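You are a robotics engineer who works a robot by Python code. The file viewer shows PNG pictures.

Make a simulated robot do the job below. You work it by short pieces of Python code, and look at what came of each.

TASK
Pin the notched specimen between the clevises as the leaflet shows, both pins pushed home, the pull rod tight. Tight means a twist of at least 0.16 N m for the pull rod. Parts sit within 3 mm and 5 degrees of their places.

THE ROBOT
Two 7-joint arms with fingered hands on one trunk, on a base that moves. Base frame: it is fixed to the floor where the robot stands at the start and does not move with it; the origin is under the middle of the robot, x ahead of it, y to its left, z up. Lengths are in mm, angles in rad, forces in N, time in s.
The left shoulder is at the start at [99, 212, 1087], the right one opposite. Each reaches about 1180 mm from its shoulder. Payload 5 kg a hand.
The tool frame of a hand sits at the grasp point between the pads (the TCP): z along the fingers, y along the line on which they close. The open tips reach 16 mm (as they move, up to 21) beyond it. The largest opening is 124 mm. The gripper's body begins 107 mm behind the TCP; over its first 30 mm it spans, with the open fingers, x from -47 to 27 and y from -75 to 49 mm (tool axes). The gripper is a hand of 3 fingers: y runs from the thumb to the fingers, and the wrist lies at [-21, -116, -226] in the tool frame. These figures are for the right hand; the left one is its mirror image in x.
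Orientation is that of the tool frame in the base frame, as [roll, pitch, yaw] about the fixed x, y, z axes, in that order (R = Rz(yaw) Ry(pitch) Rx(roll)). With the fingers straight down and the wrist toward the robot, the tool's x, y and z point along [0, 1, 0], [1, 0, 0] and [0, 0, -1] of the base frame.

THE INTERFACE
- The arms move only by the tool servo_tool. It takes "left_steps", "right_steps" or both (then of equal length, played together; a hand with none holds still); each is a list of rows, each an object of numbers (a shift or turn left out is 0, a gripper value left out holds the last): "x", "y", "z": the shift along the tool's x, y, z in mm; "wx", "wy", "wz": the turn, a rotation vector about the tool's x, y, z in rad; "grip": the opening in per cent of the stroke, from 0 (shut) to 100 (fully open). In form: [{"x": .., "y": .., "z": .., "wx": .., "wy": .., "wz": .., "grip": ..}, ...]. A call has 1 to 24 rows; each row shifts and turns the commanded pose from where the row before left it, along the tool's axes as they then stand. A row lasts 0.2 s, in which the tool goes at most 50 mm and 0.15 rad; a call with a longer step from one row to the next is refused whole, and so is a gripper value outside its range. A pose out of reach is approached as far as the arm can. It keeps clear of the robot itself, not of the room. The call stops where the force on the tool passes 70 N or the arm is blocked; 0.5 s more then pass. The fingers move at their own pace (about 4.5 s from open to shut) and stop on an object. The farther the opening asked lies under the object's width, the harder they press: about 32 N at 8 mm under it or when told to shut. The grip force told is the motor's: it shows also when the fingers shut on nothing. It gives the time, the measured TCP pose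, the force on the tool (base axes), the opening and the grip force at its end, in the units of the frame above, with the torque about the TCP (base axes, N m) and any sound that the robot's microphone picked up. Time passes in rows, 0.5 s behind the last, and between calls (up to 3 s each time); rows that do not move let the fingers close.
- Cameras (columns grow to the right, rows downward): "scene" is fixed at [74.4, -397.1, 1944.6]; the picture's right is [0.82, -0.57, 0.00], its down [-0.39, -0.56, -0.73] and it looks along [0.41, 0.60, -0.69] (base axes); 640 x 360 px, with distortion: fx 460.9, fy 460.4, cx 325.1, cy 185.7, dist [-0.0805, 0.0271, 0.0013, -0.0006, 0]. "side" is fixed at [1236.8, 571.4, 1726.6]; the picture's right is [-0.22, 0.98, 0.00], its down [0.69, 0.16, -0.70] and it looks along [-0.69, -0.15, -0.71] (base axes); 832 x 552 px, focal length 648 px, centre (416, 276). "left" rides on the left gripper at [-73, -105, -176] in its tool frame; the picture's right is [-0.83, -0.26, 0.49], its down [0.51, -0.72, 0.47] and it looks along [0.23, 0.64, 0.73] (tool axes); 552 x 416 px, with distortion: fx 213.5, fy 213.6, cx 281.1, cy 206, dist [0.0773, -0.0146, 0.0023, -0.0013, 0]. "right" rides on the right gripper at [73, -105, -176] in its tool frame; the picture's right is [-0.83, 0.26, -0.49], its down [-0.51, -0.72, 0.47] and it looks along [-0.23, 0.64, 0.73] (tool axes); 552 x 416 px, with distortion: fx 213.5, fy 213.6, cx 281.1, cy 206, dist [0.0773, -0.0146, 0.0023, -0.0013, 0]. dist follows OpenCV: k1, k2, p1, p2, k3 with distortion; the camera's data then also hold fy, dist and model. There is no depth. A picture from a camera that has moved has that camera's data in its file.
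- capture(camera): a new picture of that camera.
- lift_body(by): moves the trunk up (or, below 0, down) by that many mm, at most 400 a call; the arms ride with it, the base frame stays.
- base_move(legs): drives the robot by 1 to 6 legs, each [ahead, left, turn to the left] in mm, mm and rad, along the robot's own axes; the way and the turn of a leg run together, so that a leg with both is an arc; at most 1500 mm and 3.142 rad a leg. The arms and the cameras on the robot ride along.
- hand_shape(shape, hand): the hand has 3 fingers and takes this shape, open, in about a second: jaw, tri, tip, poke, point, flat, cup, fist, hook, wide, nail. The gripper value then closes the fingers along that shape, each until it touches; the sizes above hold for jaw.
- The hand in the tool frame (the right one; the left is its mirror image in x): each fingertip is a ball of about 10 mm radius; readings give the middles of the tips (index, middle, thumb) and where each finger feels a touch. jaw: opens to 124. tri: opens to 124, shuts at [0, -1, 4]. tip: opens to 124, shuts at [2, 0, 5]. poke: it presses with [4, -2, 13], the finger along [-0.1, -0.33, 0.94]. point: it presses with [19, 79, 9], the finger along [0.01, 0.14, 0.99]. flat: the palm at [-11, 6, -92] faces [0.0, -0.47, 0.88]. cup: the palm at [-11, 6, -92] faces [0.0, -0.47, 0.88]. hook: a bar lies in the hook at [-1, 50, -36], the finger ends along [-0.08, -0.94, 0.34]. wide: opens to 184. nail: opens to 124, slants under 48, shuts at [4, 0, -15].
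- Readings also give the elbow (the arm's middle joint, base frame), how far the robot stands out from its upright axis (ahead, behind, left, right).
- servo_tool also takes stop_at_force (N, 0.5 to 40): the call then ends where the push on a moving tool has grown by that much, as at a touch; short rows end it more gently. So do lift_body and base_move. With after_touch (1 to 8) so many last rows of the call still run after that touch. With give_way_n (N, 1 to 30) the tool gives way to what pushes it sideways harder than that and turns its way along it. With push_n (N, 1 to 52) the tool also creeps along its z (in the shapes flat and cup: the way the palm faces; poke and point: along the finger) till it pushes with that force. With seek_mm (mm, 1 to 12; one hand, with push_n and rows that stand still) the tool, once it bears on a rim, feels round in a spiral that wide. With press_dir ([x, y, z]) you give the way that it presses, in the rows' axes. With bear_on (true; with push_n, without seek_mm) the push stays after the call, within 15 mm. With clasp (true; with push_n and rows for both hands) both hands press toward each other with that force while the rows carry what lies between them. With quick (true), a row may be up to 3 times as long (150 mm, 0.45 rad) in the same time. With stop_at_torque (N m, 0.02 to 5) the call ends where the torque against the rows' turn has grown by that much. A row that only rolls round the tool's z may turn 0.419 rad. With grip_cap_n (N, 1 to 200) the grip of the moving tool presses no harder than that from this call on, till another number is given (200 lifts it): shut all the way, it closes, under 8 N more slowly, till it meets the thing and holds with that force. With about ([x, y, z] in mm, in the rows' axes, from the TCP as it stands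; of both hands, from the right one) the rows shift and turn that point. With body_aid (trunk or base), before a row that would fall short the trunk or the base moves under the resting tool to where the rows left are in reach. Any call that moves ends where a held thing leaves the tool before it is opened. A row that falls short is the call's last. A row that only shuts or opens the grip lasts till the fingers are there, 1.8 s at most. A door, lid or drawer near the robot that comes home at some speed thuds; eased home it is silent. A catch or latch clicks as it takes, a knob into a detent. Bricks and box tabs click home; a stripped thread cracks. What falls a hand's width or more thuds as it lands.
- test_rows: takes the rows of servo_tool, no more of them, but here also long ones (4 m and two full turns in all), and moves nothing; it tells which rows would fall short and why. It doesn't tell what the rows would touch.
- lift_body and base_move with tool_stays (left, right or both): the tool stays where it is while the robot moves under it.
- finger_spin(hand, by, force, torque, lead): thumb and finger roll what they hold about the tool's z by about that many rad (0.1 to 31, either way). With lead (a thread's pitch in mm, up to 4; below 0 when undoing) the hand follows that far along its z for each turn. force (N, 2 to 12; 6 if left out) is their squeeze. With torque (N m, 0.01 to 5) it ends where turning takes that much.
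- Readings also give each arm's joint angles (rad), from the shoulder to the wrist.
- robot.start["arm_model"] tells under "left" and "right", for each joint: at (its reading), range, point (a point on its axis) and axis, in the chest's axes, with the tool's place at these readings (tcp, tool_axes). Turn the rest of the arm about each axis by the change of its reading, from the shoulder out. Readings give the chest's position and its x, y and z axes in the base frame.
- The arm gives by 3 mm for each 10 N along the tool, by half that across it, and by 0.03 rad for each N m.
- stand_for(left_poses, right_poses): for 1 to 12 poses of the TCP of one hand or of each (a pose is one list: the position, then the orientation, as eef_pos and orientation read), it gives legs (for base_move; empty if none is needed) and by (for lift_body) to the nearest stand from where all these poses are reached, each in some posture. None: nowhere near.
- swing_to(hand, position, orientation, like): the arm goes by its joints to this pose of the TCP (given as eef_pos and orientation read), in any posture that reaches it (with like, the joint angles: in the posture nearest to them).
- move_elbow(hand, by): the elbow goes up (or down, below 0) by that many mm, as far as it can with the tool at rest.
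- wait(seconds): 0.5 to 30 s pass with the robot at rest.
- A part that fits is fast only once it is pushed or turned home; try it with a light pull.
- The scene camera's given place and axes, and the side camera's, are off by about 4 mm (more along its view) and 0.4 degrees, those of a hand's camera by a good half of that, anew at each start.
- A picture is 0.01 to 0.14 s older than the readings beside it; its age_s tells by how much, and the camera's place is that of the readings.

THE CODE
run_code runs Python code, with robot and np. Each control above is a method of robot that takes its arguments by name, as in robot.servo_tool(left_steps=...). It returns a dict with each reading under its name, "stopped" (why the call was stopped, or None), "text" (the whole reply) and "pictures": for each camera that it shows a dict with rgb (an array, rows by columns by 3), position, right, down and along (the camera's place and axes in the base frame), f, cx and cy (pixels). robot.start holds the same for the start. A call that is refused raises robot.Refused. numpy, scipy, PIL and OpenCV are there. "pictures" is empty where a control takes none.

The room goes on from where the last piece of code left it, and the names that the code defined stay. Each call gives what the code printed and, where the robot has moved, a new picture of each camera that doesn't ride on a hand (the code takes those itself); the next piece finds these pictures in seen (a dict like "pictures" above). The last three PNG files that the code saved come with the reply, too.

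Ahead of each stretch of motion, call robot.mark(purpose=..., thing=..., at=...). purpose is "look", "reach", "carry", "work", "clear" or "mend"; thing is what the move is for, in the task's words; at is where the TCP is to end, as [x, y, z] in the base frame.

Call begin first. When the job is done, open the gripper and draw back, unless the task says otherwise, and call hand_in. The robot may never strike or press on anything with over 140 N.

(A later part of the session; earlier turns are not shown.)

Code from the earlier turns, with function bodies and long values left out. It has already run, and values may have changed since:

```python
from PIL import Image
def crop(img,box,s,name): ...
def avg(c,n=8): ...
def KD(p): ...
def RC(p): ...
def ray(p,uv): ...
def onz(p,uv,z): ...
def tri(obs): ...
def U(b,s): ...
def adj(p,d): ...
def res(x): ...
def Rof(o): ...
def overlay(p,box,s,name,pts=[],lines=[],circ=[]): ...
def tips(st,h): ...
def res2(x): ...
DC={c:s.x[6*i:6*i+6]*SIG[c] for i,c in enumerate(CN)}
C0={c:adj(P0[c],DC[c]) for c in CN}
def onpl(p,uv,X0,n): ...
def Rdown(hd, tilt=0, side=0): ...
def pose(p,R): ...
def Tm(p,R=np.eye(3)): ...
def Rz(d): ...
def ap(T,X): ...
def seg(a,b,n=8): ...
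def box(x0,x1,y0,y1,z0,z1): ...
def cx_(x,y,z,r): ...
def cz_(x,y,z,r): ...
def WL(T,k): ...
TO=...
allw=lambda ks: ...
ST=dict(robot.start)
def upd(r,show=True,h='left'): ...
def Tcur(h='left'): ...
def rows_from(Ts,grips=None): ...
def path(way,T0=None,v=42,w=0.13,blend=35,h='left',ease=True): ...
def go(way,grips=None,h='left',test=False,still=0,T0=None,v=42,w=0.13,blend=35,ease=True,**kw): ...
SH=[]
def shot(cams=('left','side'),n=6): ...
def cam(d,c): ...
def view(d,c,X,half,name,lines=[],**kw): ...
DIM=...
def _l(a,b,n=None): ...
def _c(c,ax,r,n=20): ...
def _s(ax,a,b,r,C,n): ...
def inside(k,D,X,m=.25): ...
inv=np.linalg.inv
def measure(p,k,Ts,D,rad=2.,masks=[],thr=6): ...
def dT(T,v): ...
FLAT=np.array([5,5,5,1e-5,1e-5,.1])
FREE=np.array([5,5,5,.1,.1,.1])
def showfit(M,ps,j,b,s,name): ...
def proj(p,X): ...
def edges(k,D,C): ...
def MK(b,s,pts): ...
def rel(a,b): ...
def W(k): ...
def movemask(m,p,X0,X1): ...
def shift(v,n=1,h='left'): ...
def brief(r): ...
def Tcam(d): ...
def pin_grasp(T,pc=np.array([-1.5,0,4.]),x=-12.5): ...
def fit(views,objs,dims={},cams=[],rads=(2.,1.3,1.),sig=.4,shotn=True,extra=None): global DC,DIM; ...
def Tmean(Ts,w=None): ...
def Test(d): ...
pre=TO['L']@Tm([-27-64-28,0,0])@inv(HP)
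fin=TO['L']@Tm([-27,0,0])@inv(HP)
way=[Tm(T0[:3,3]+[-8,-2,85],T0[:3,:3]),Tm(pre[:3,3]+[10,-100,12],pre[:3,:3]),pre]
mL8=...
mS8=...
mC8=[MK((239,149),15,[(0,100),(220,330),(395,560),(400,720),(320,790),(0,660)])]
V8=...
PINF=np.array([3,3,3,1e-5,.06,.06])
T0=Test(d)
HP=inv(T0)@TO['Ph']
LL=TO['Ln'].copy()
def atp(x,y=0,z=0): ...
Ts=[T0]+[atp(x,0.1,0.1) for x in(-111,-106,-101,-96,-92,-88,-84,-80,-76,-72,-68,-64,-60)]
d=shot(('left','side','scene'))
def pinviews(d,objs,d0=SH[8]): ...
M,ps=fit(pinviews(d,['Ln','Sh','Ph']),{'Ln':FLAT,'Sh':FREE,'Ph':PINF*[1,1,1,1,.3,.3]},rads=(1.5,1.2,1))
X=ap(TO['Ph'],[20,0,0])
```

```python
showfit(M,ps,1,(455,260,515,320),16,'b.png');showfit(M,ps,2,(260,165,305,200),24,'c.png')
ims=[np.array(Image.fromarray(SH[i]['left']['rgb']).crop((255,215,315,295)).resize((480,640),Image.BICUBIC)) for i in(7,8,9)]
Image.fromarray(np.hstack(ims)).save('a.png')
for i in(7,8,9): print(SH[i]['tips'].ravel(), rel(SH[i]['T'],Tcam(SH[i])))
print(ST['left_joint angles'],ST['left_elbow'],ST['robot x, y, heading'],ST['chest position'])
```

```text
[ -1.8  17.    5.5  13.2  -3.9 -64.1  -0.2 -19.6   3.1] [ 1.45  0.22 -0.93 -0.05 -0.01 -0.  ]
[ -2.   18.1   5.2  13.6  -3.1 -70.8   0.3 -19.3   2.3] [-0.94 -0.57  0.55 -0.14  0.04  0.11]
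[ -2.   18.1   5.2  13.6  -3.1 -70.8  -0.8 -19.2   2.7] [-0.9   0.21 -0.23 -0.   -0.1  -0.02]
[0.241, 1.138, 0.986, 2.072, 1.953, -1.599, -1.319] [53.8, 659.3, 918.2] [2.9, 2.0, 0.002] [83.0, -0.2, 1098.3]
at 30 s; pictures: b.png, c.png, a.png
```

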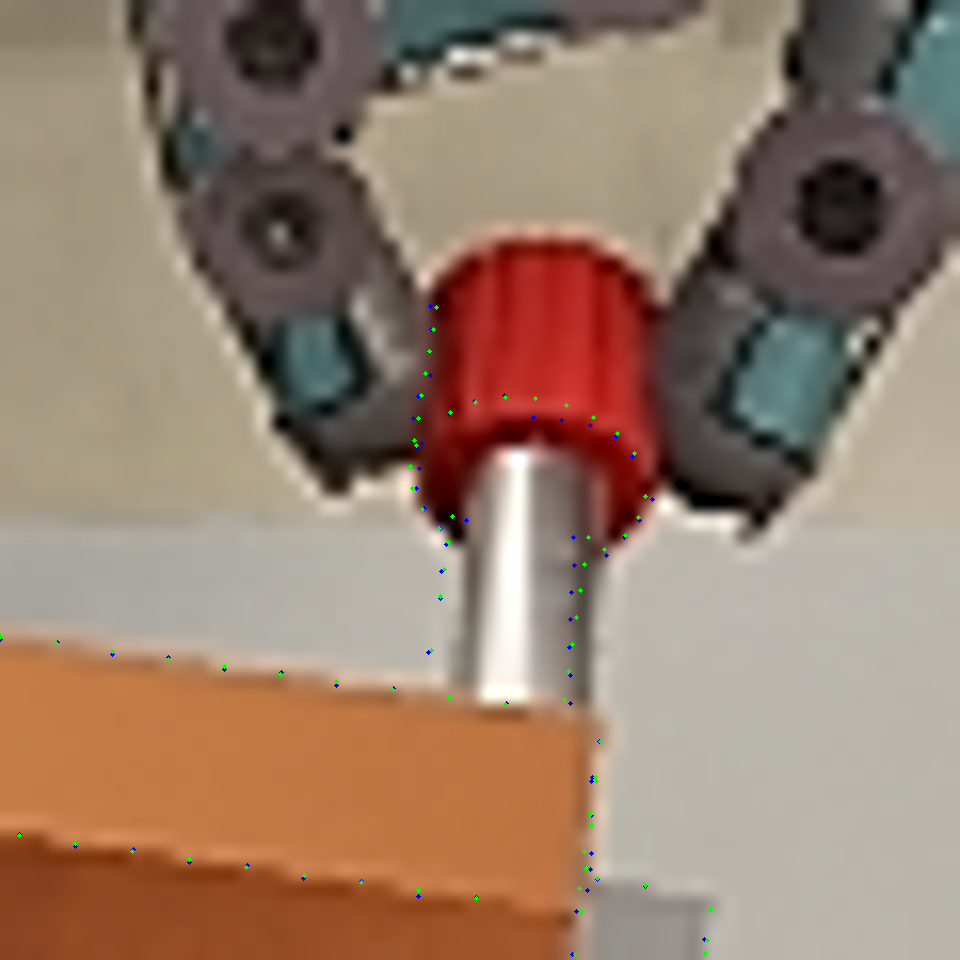

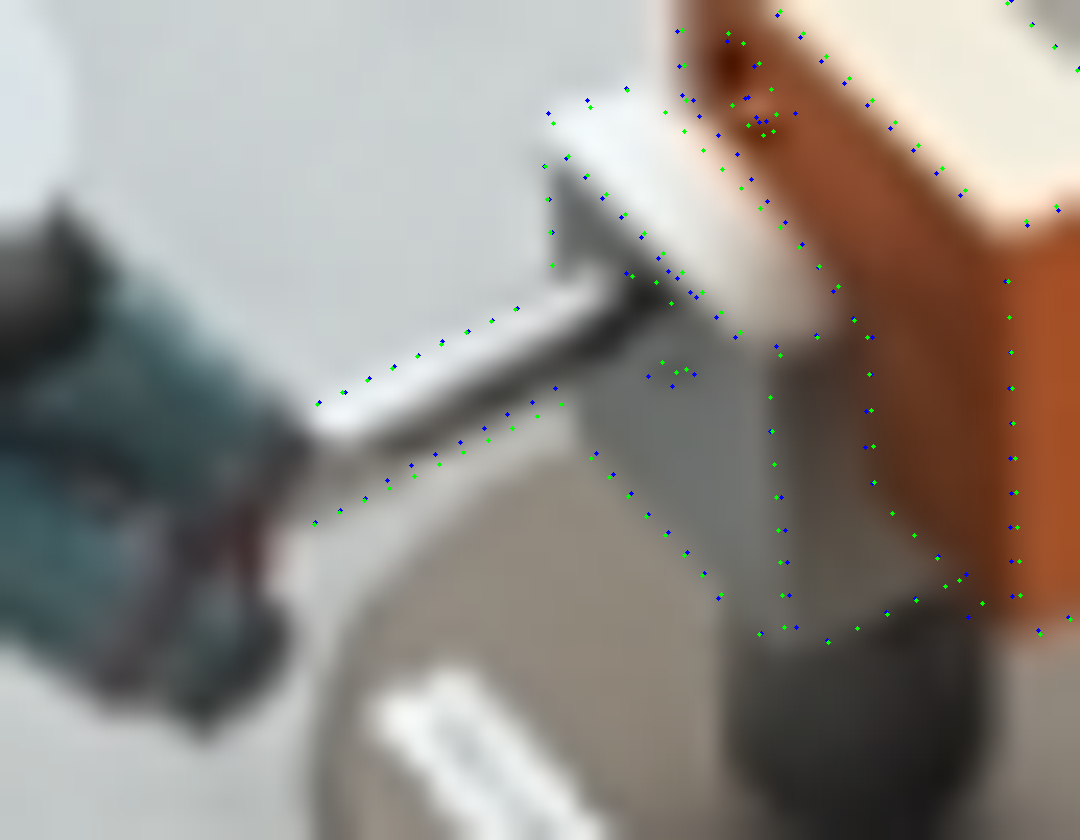

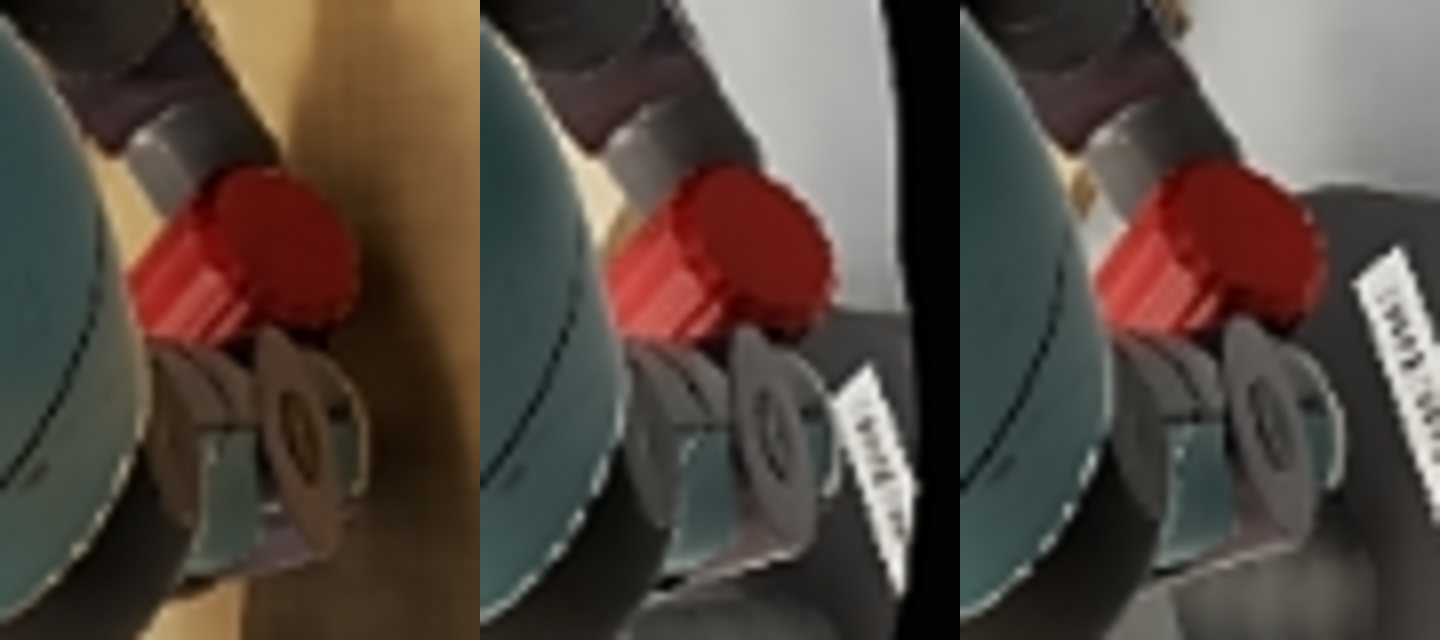

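```python
for c in('left','side','scene'): print(c,SH[8][c]['age_s'],SH[9][c]['age_s'])
r=robot.capture(camera='side');print({k:v for k,v in r.items() if k not in('pictures',)})
d=shot(('left','side','scene'));print(rel(Tcam(SH[9]),Tcam(d)))
TO['Ph']=TO['Ph']@Tm([0,.5,0],Rz(3))
M,ps=fit(pinviews(d,['Ln','Sh','Ph']),{'Ln':FLAT,'Sh':FREE,'Ph':PINF},rads=(1.5,1.2,1))
print('pin',rel(TO['Ln'],TO['Ph']),'tip',ap(inv(TO['Ln'])@TO['Ph'],[64,0,0]), 'vs first grasp',rel(Test(d)@inv(Test(SH[7]))@TO['P1'],TO['Ph']))
showfit(M,ps,0,(200,215,320,350),7,'a.png');showfit(M,ps,1,(455,260,515,320),16,'b.png');showfit(M,ps,2,(260,165,305,200),24,'c.png')
```

```text
left 0.102 0.117
side 0.118 0.1
scene 0.107 0.088
{'stopped': None, 'text': 'taken', 'taken': ''}
shot 10
[ 0.  0.  0.  0. -0. -0.]
0Ln:53/0.11 0Sh:36/0.20 0Ph:27/0.26 1Ln:99/0.19 1Sh:77/0.18 1Ph:38/0.19 2Ln:64/0.21 2Sh:78/0.18 2Ph:23/0.15
Ln [605.95 527.82 974.53] [ 0.  -0.   1.2] sd [0.2  0.11 0.23 0.   0.   0.22]
Sh [606.   528.24 974.79] [ 0.21 -0.1   1.77] sd [0.39 0.2  0.23 0.3  0.39 0.39]
Ph [514.64 529.54 973.05] [0.52 1.73 5.4 ] sd [0.36 0.18 0.33 0.   0.78 0.54]
shot noise [[ 0.51  1.61 -0.06 -0.99  0.31 -0.28]]
pin [-91.26   3.63  -1.48   0.46   1.75   4.2 ] tip [-27.46   8.32  -3.42] vs first grasp [-0.51  0.17 -1.25 -0.1   0.49  1.49]
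at 30 s; pictures: a.png, b.png, c.png
```

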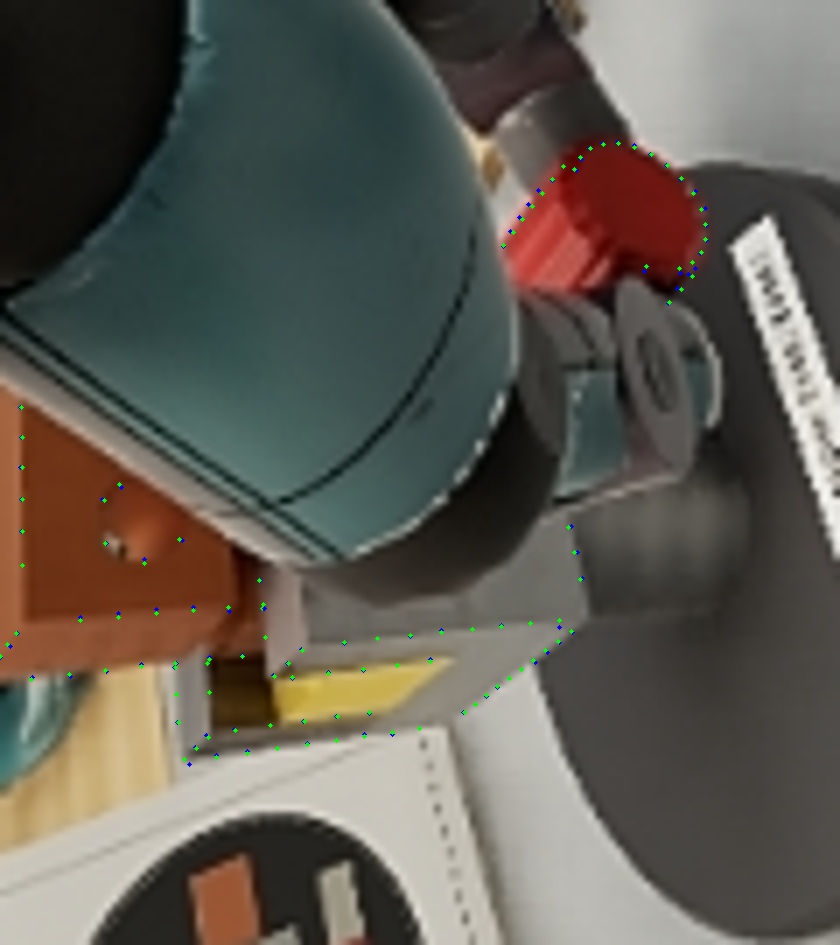

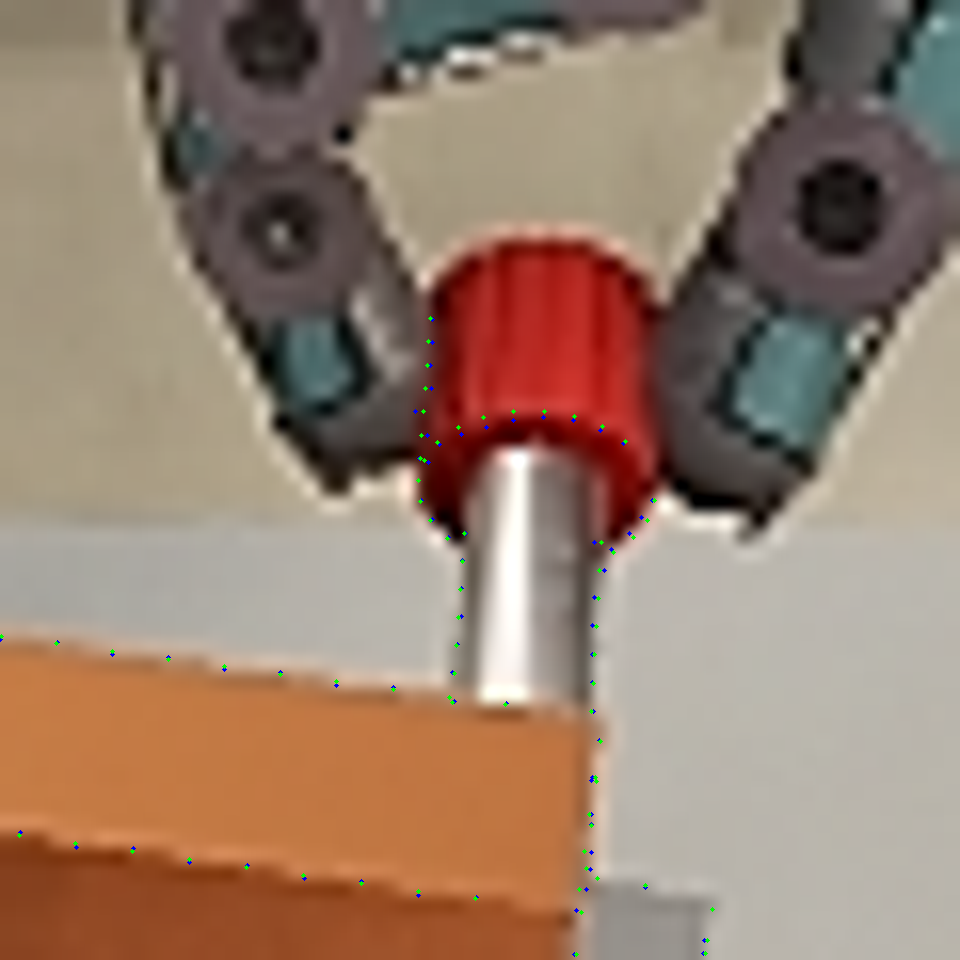

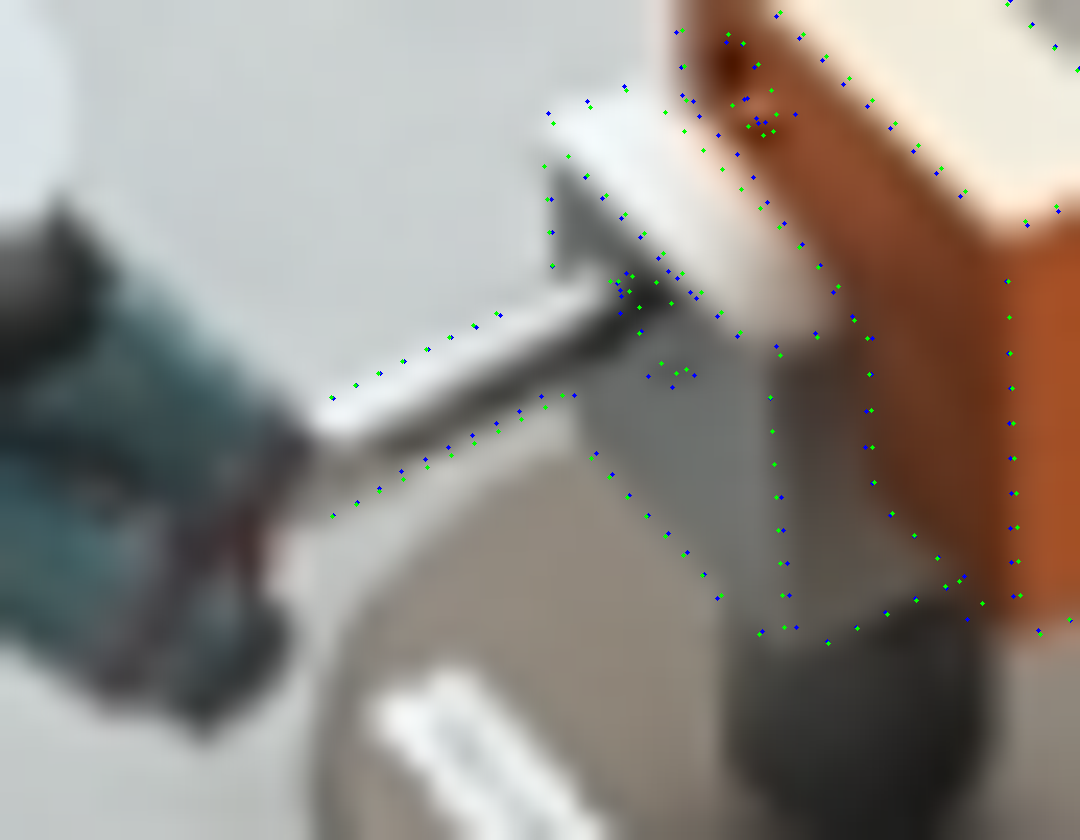

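```python
T0=Test(d);HP=inv(T0)@TO['Ph'];LL=Tmean([TO['Ln'],TO['L']])
robot.mark(purpose='mend',thing='first pin',at=atp(-94)[:3,3].tolist())
b=Tm([-3,0,0])@T0
Ts=[T0,b,Tmean([b,atp(-94,.1,.1)]),atp(-94,.1,.1)]
r=brief(robot.servo_tool(left_steps=rows_from(Ts)+[{'x':0.}]*2))
d=shot(('left','side','scene'));print(rel(LL,Test(d)@HP))
TO['Ph']=LL@Tm([-94,0,0])
M,ps=fit(pinviews(d,['Ln','Sh','Ph']),{'Ln':FLAT,'Sh':FREE,'Ph':PINF},rads=(1.5,1.2,1))
print('pin',rel(TO['Ln'],TO['Ph']),'tip',ap(inv(TO['Ln'])@TO['Ph'],[64,0,0]))
showfit(M,ps,1,(455,260,515,320),16,'b.png');showfit(M,ps,2,(260,165,305,200),24,'c.png')
```

```text
{'stopped': None, 'clock': 30.9, 'eef_pos': [498.6, 523.6, 980.5], 'wrist_force': [-0.3, 0.3, -0.4], 'mean force': [-0.1, 0.16, -0.88], 'torque': [-0.05, 0.01, 0.0], 'opening': 17.2, 'finger_force': 32.5, 'touch': [[-1.3, 11.5, 5.1], None, [-1.0, -12.2, 2.8]]}
["left joints allow a turn about the tool's z of: [1.571, -1.745]"]
shot 11
[-93.57  -1.48   0.03  -0.21  -0.04   0.04]
0Ln:59/0.11 0Sh:43/0.19 0Ph:23/0.26 1Ln:99/0.19 1Sh:77/0.19 1Ph:39/0.19 2Ln:67/0.20 2Sh:78/0.19 2Ph:26/0.13
Ln [605.84 527.82 974.33] [ 0.   -0.    1.12] sd [0.19 0.11 0.22 0.   0.   0.21]
Sh [605.68 528.12 974.51] [ 0.08 -0.04  2.04] sd [0.36 0.2  0.23 0.29 0.38 0.35]
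Ph [512.28 526.36 973.35] [0.   1.   1.56] sd [0.37 0.19 0.3  0.   0.73 0.51]
shot noise [[-0.52  1.33 -0.44 -1.1  -0.36 -0.  ]]
pin [-93.57   0.37  -0.98  -0.     1.     0.43] tip [-29.58   0.85  -2.1 ]
at 31 s; pictures: scene, side, b.png, c.png
```

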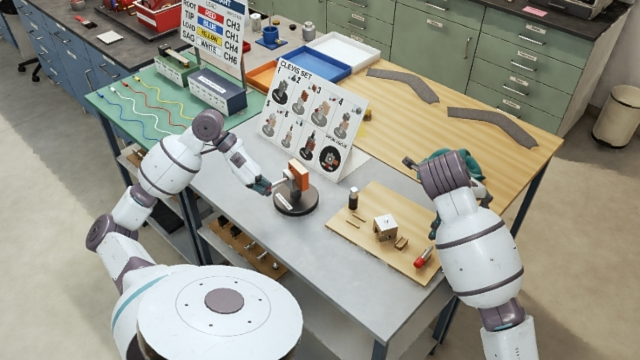

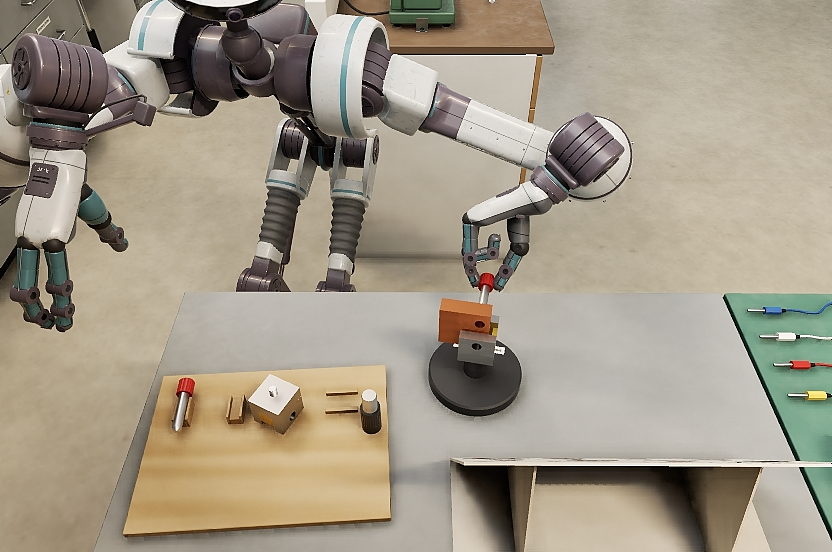

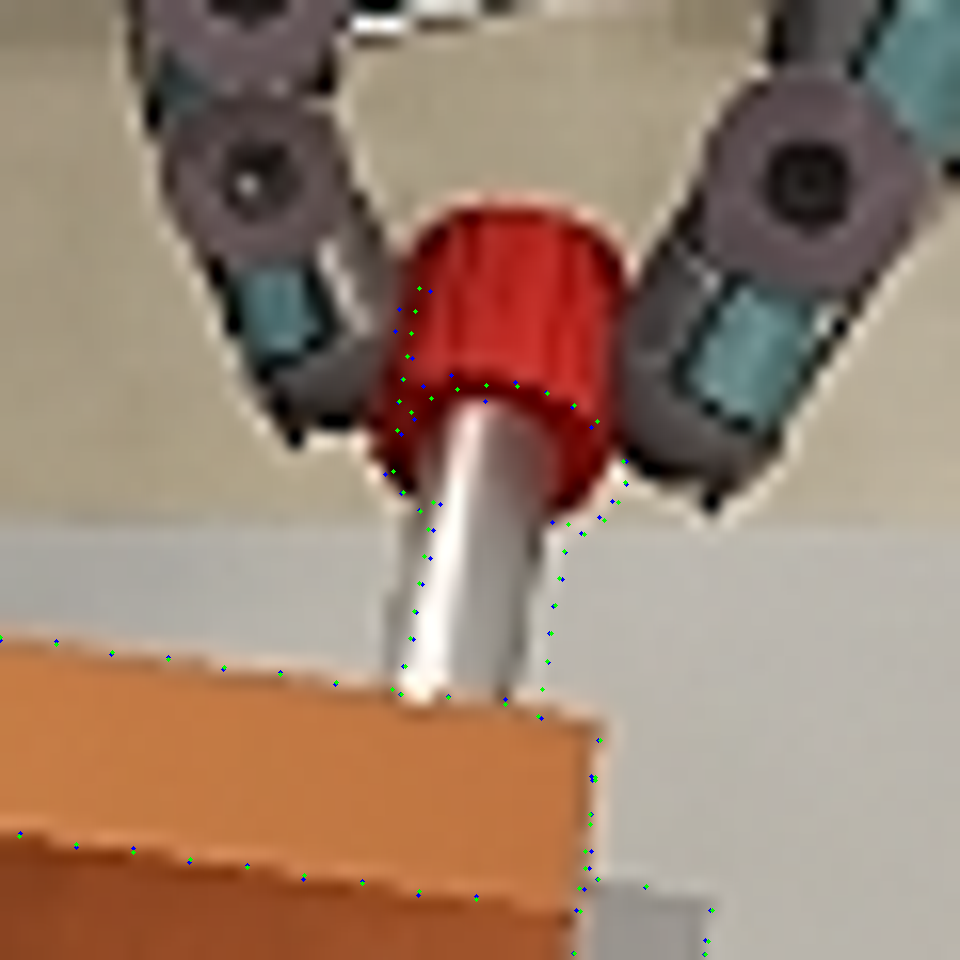

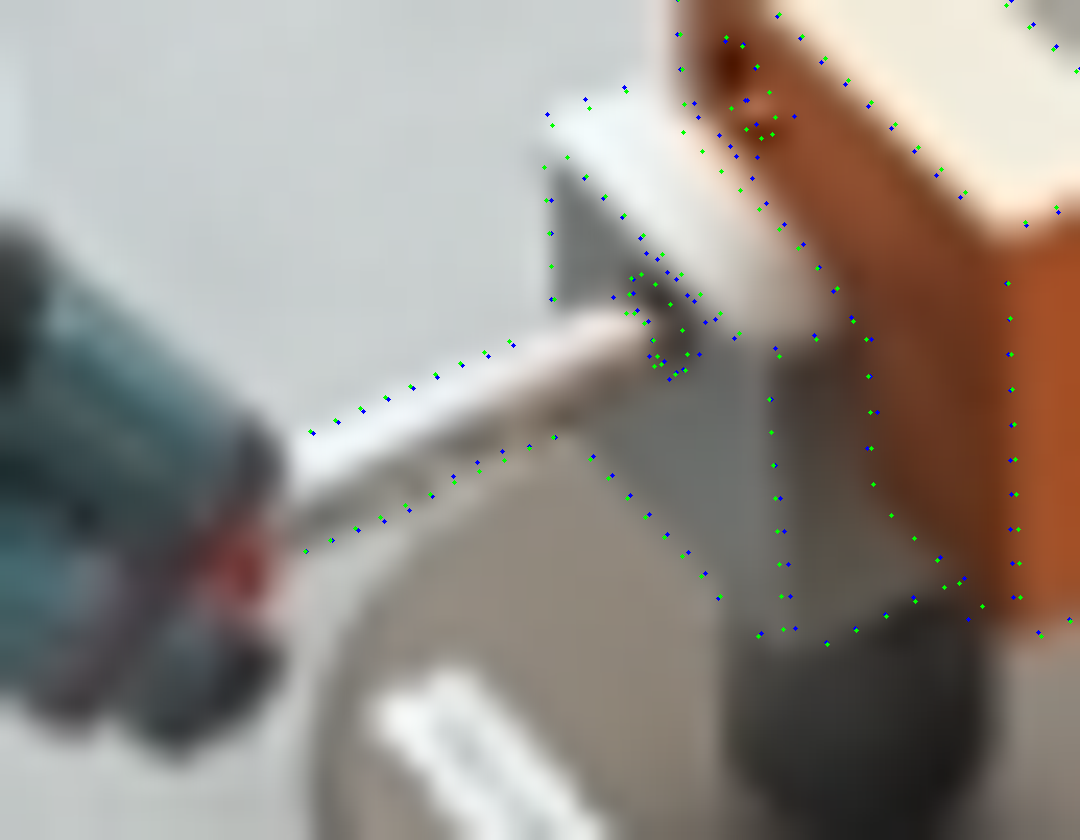

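```python
def score(k,T,views,objs):
    s=0
    for v in views:
        p=adj(v[0],DC[v[1]]);C=ap(inv(T),p['position']);D=DIM
        E=_s(0,6,D['pL'],D['pr'],C,16)+_s(0,-D['hL'],0,D['hR'],C,6)
        Pp=np.vstack([e[0] for e in E]);X=ap(T,Pp);u=proj(p,X);t=proj(p,ap(T,Pp+[.1,0,0]))-u;t/=np.linalg.norm(t,axis=1)[:,None];n=np.c_[-t[:,1],t[:,0]]
        s+=0
    return s
d=shot(('left','side','scene'));print(rel(Tcam(SH[11]),Tcam(d)))
TO['Ph']=LL@Tm([-93.5,-1.8,0.6],Rz(-1))
M,ps=fit(pinviews(d,['Ln','Sh','Ph']),{'Ln':FLAT,'Sh':FREE,'Ph':PINF},rads=(1.2,1,1))
print('pin',rel(TO['Ln'],TO['Ph']),'tip',ap(inv(TO['Ln'])@TO['Ph'],[64,0,0]))
showfit(M,ps,1,(455,260,515,320),16,'b.png');showfit(M,ps,2,(260,165,305,200),24,'c.png')
```

```text
shot 12
[ 0.  0.  0.  0.  0. -0.]
0Ln:58/0.11 0Sh:43/0.19 0Ph:25/0.23 1Ln:99/0.19 1Sh:77/0.19 1Ph:43/0.14 2Ln:66/0.21 2Sh:78/0.20 2Ph:26/0.10
Ln [605.81 527.84 974.29] [ 0.   -0.    1.09] sd [0.19 0.11 0.22 0.   0.   0.21]
Sh [605.72 528.16 974.53] [ 0.15 -0.06  1.95] sd [0.37 0.2  0.23 0.29 0.38 0.35]
Ph [512.86 524.32 975.17] [0.   0.55 0.67] sd [0.35 0.16 0.29 0.   0.73 0.46]
shot noise [[-0.47  1.36 -0.55 -1.09 -0.33 -0.04]]
pin [-92.99  -1.76   0.88   0.     0.55  -0.41] tip [-29.    -2.22   0.27]
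at 31 s; pictures: b.png, c.png
```

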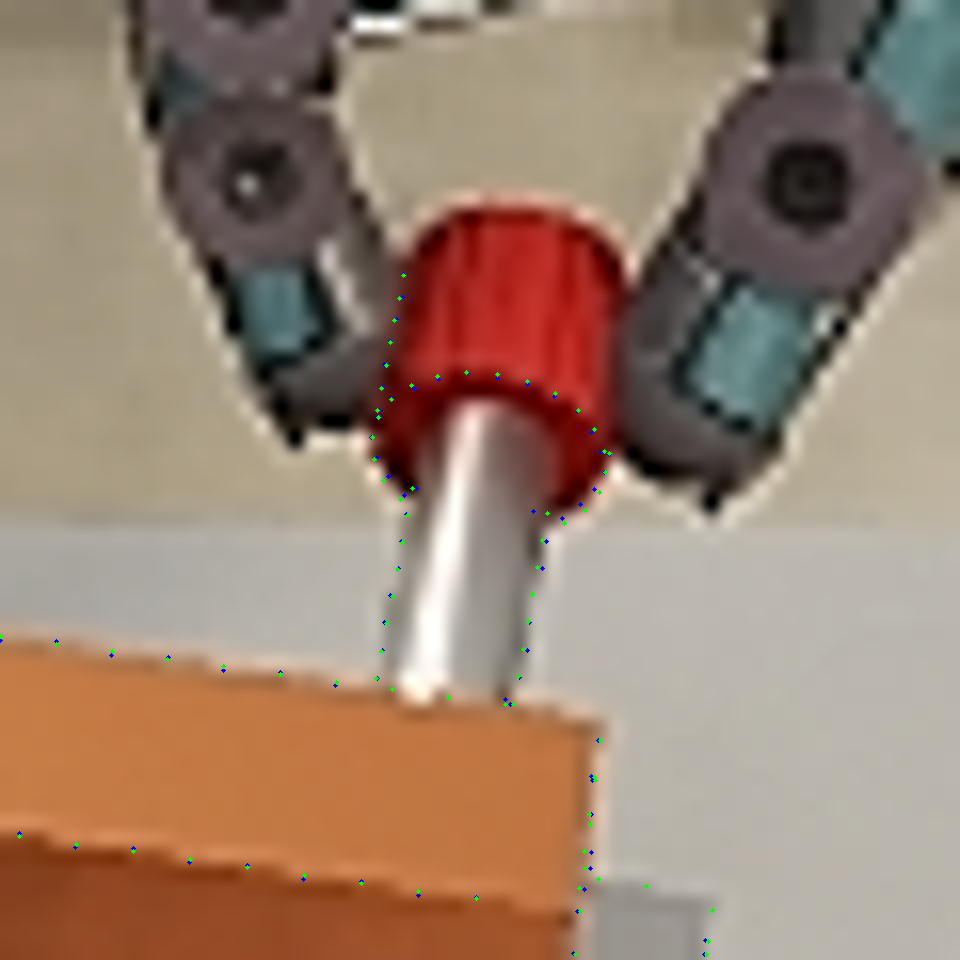

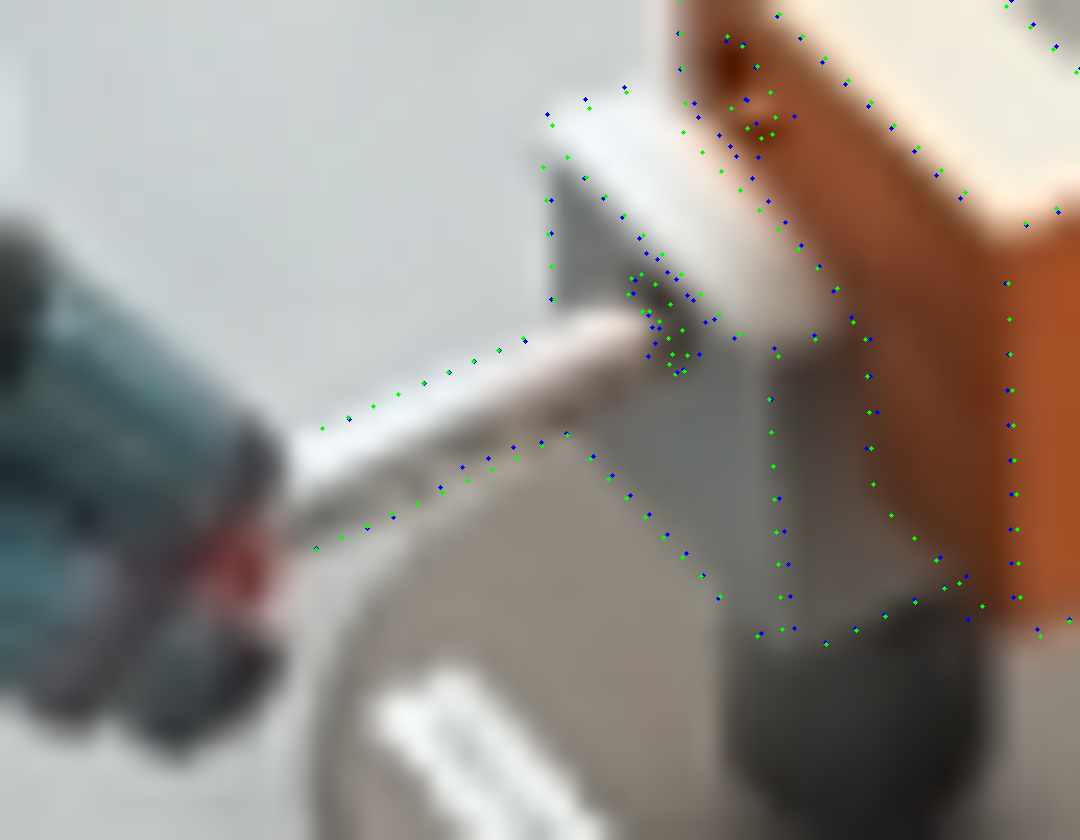

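```python
RL=LL[:3,:3]
robot.mark(purpose='work',thing='first pin',at=atp(-27)[:3,3].tolist())
T0=Test(d);HP=inv(T0)@TO['Ph']
r=brief(robot.servo_tool(left_steps=shift(RL@[0.5,1.3,-0.4])+shift(RL@[6,0,0],3)+shift(RL@[24,0,0],6)+[{'x':0.}]*2,stop_at_force=7))
d=shot(('left','side','scene'));print(rel(LL,Test(d)@HP))
TO['Ph']=Test(d)@HP
X=ap(TO['Ph'],[20,0,0])
view(d,'side',X,50,'b.png',lines=allw(['Ph']))
view(d,'scene',X,40,'c.png')
```

```text
{'stopped': None, 'clock': 33.5, 'eef_pos': [529.8, 527.0, 977.9], 'wrist_force': [0.4, -0.6, -1.1], 'mean force': [0.31, -0.01, -0.77], 'torque': [-0.01, 0.0, 0.01], 'opening': 17.3, 'finger_force': 32.5, 'touch': [[-1.9, 12.2, 5.2], None, [0.0, -11.7, 2.9]]}
["left joints allow a turn about the tool's z of: [2.094, -2.094]"]
shot 13
[-62.19   1.89  -1.16   0.13   0.67  -0.48]
b.png side (433, 272, 533, 352) 12
c.png scene (243, 148, 323, 212) 15
at 34 s; pictures: scene, side, b.png, c.png
```

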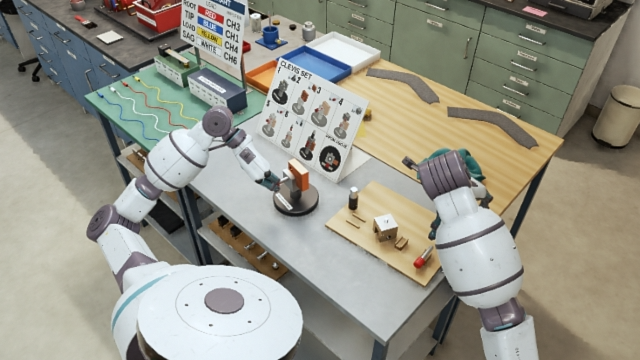

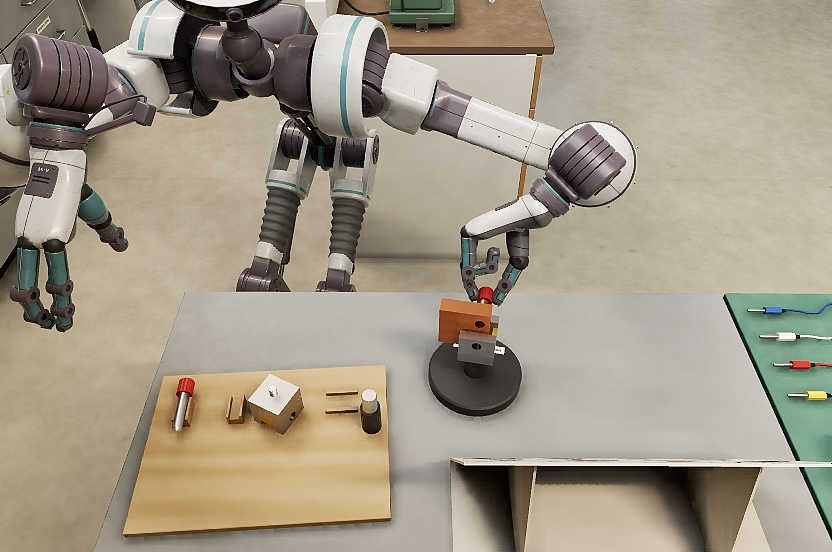

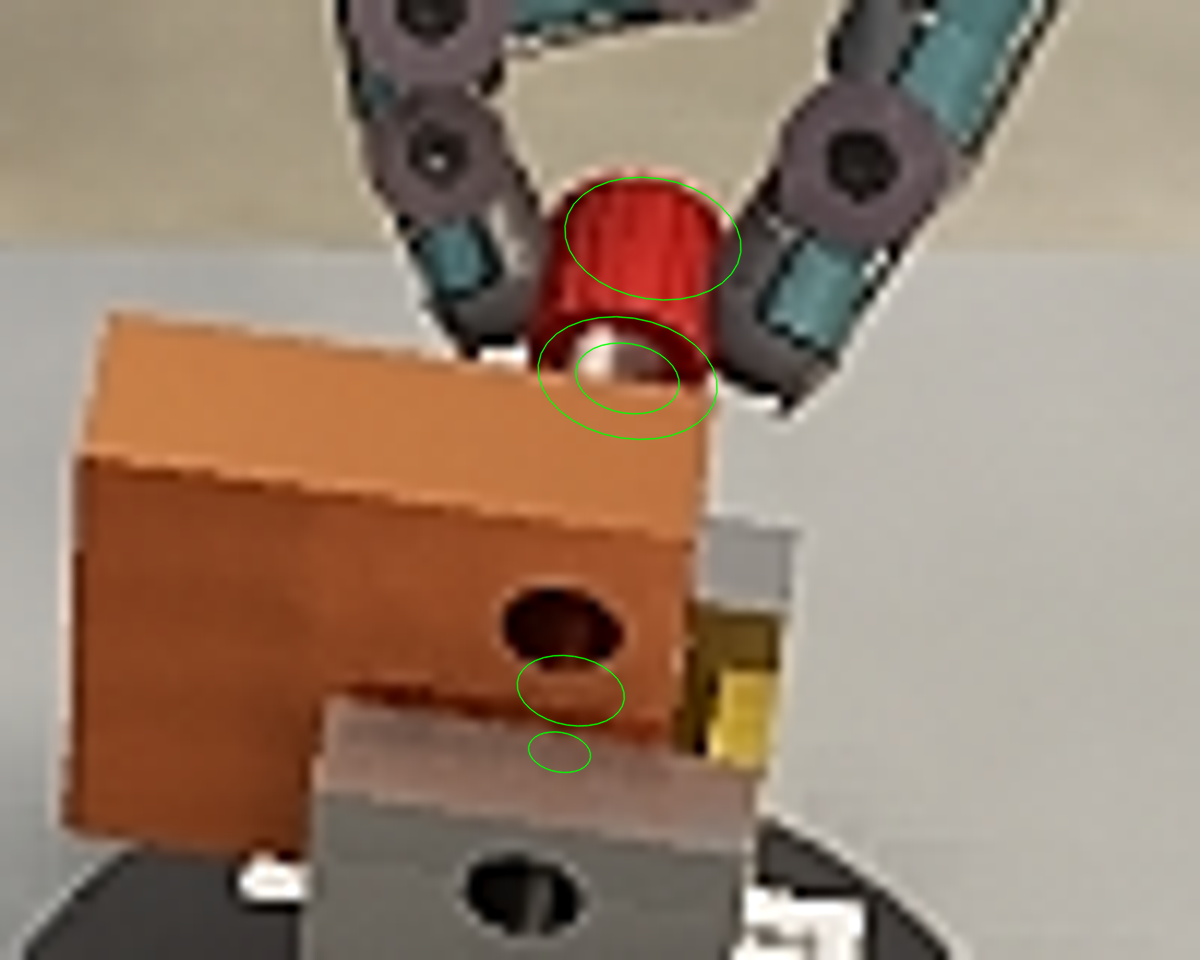

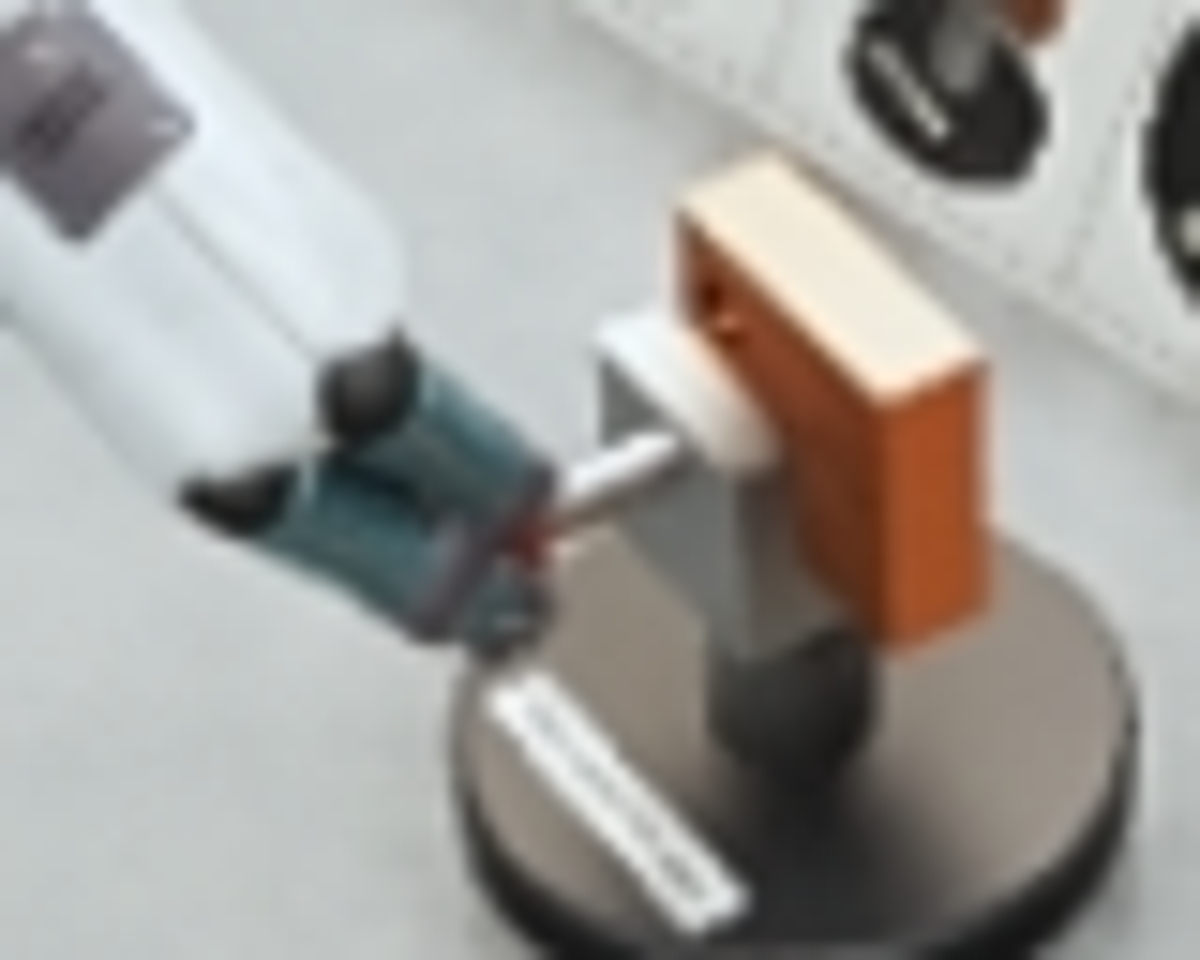

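```python
r=brief(robot.servo_tool(left_steps=shift(RL@[30,-0.5,0.3],7)+shift(RL@[8,0,0],5)+[{'x':0.}]*2,stop_at_force=10))
d=shot(('left','side','scene'));print(rel(LL,Test(d)@HP))
TO['Ph']=LL@Tm([-27,0,0])
X=ap(TO['Ph'],[20,0,0])
view(d,'left',X,80,'a.png',lines=allw(['Ph','L']))
view(d,'side',X,50,'b.png',lines=allw(['Ph']))
view(d,'scene',X,40,'c.png')
```

```text
{'stopped': None, 'clock': 36.5, 'eef_pos': [564.8, 525.3, 980.3], 'wrist_force': [-7.1, 1.3, -2.0], 'mean force': [-6.88, 1.84, -1.63], 'torque': [0.02, 0.05, 0.05], 'opening': 17.3, 'finger_force': 32.1, 'touch': [[-2.7, 11.0, 4.8], None, [0.0, -12.1, 4.5]]}
["left joints allow a turn about the tool's z of: [2.094, -3.84]"]
shot 14
[-25.89  -0.86   0.45   0.     0.64  -0.48]
a.png left (191, 205, 351, 333) 8
b.png side (429, 289, 529, 369) 12
c.png scene (252, 143, 332, 207) 15
at 37 s; pictures: scene, side, a.png, b.png, c.png
```

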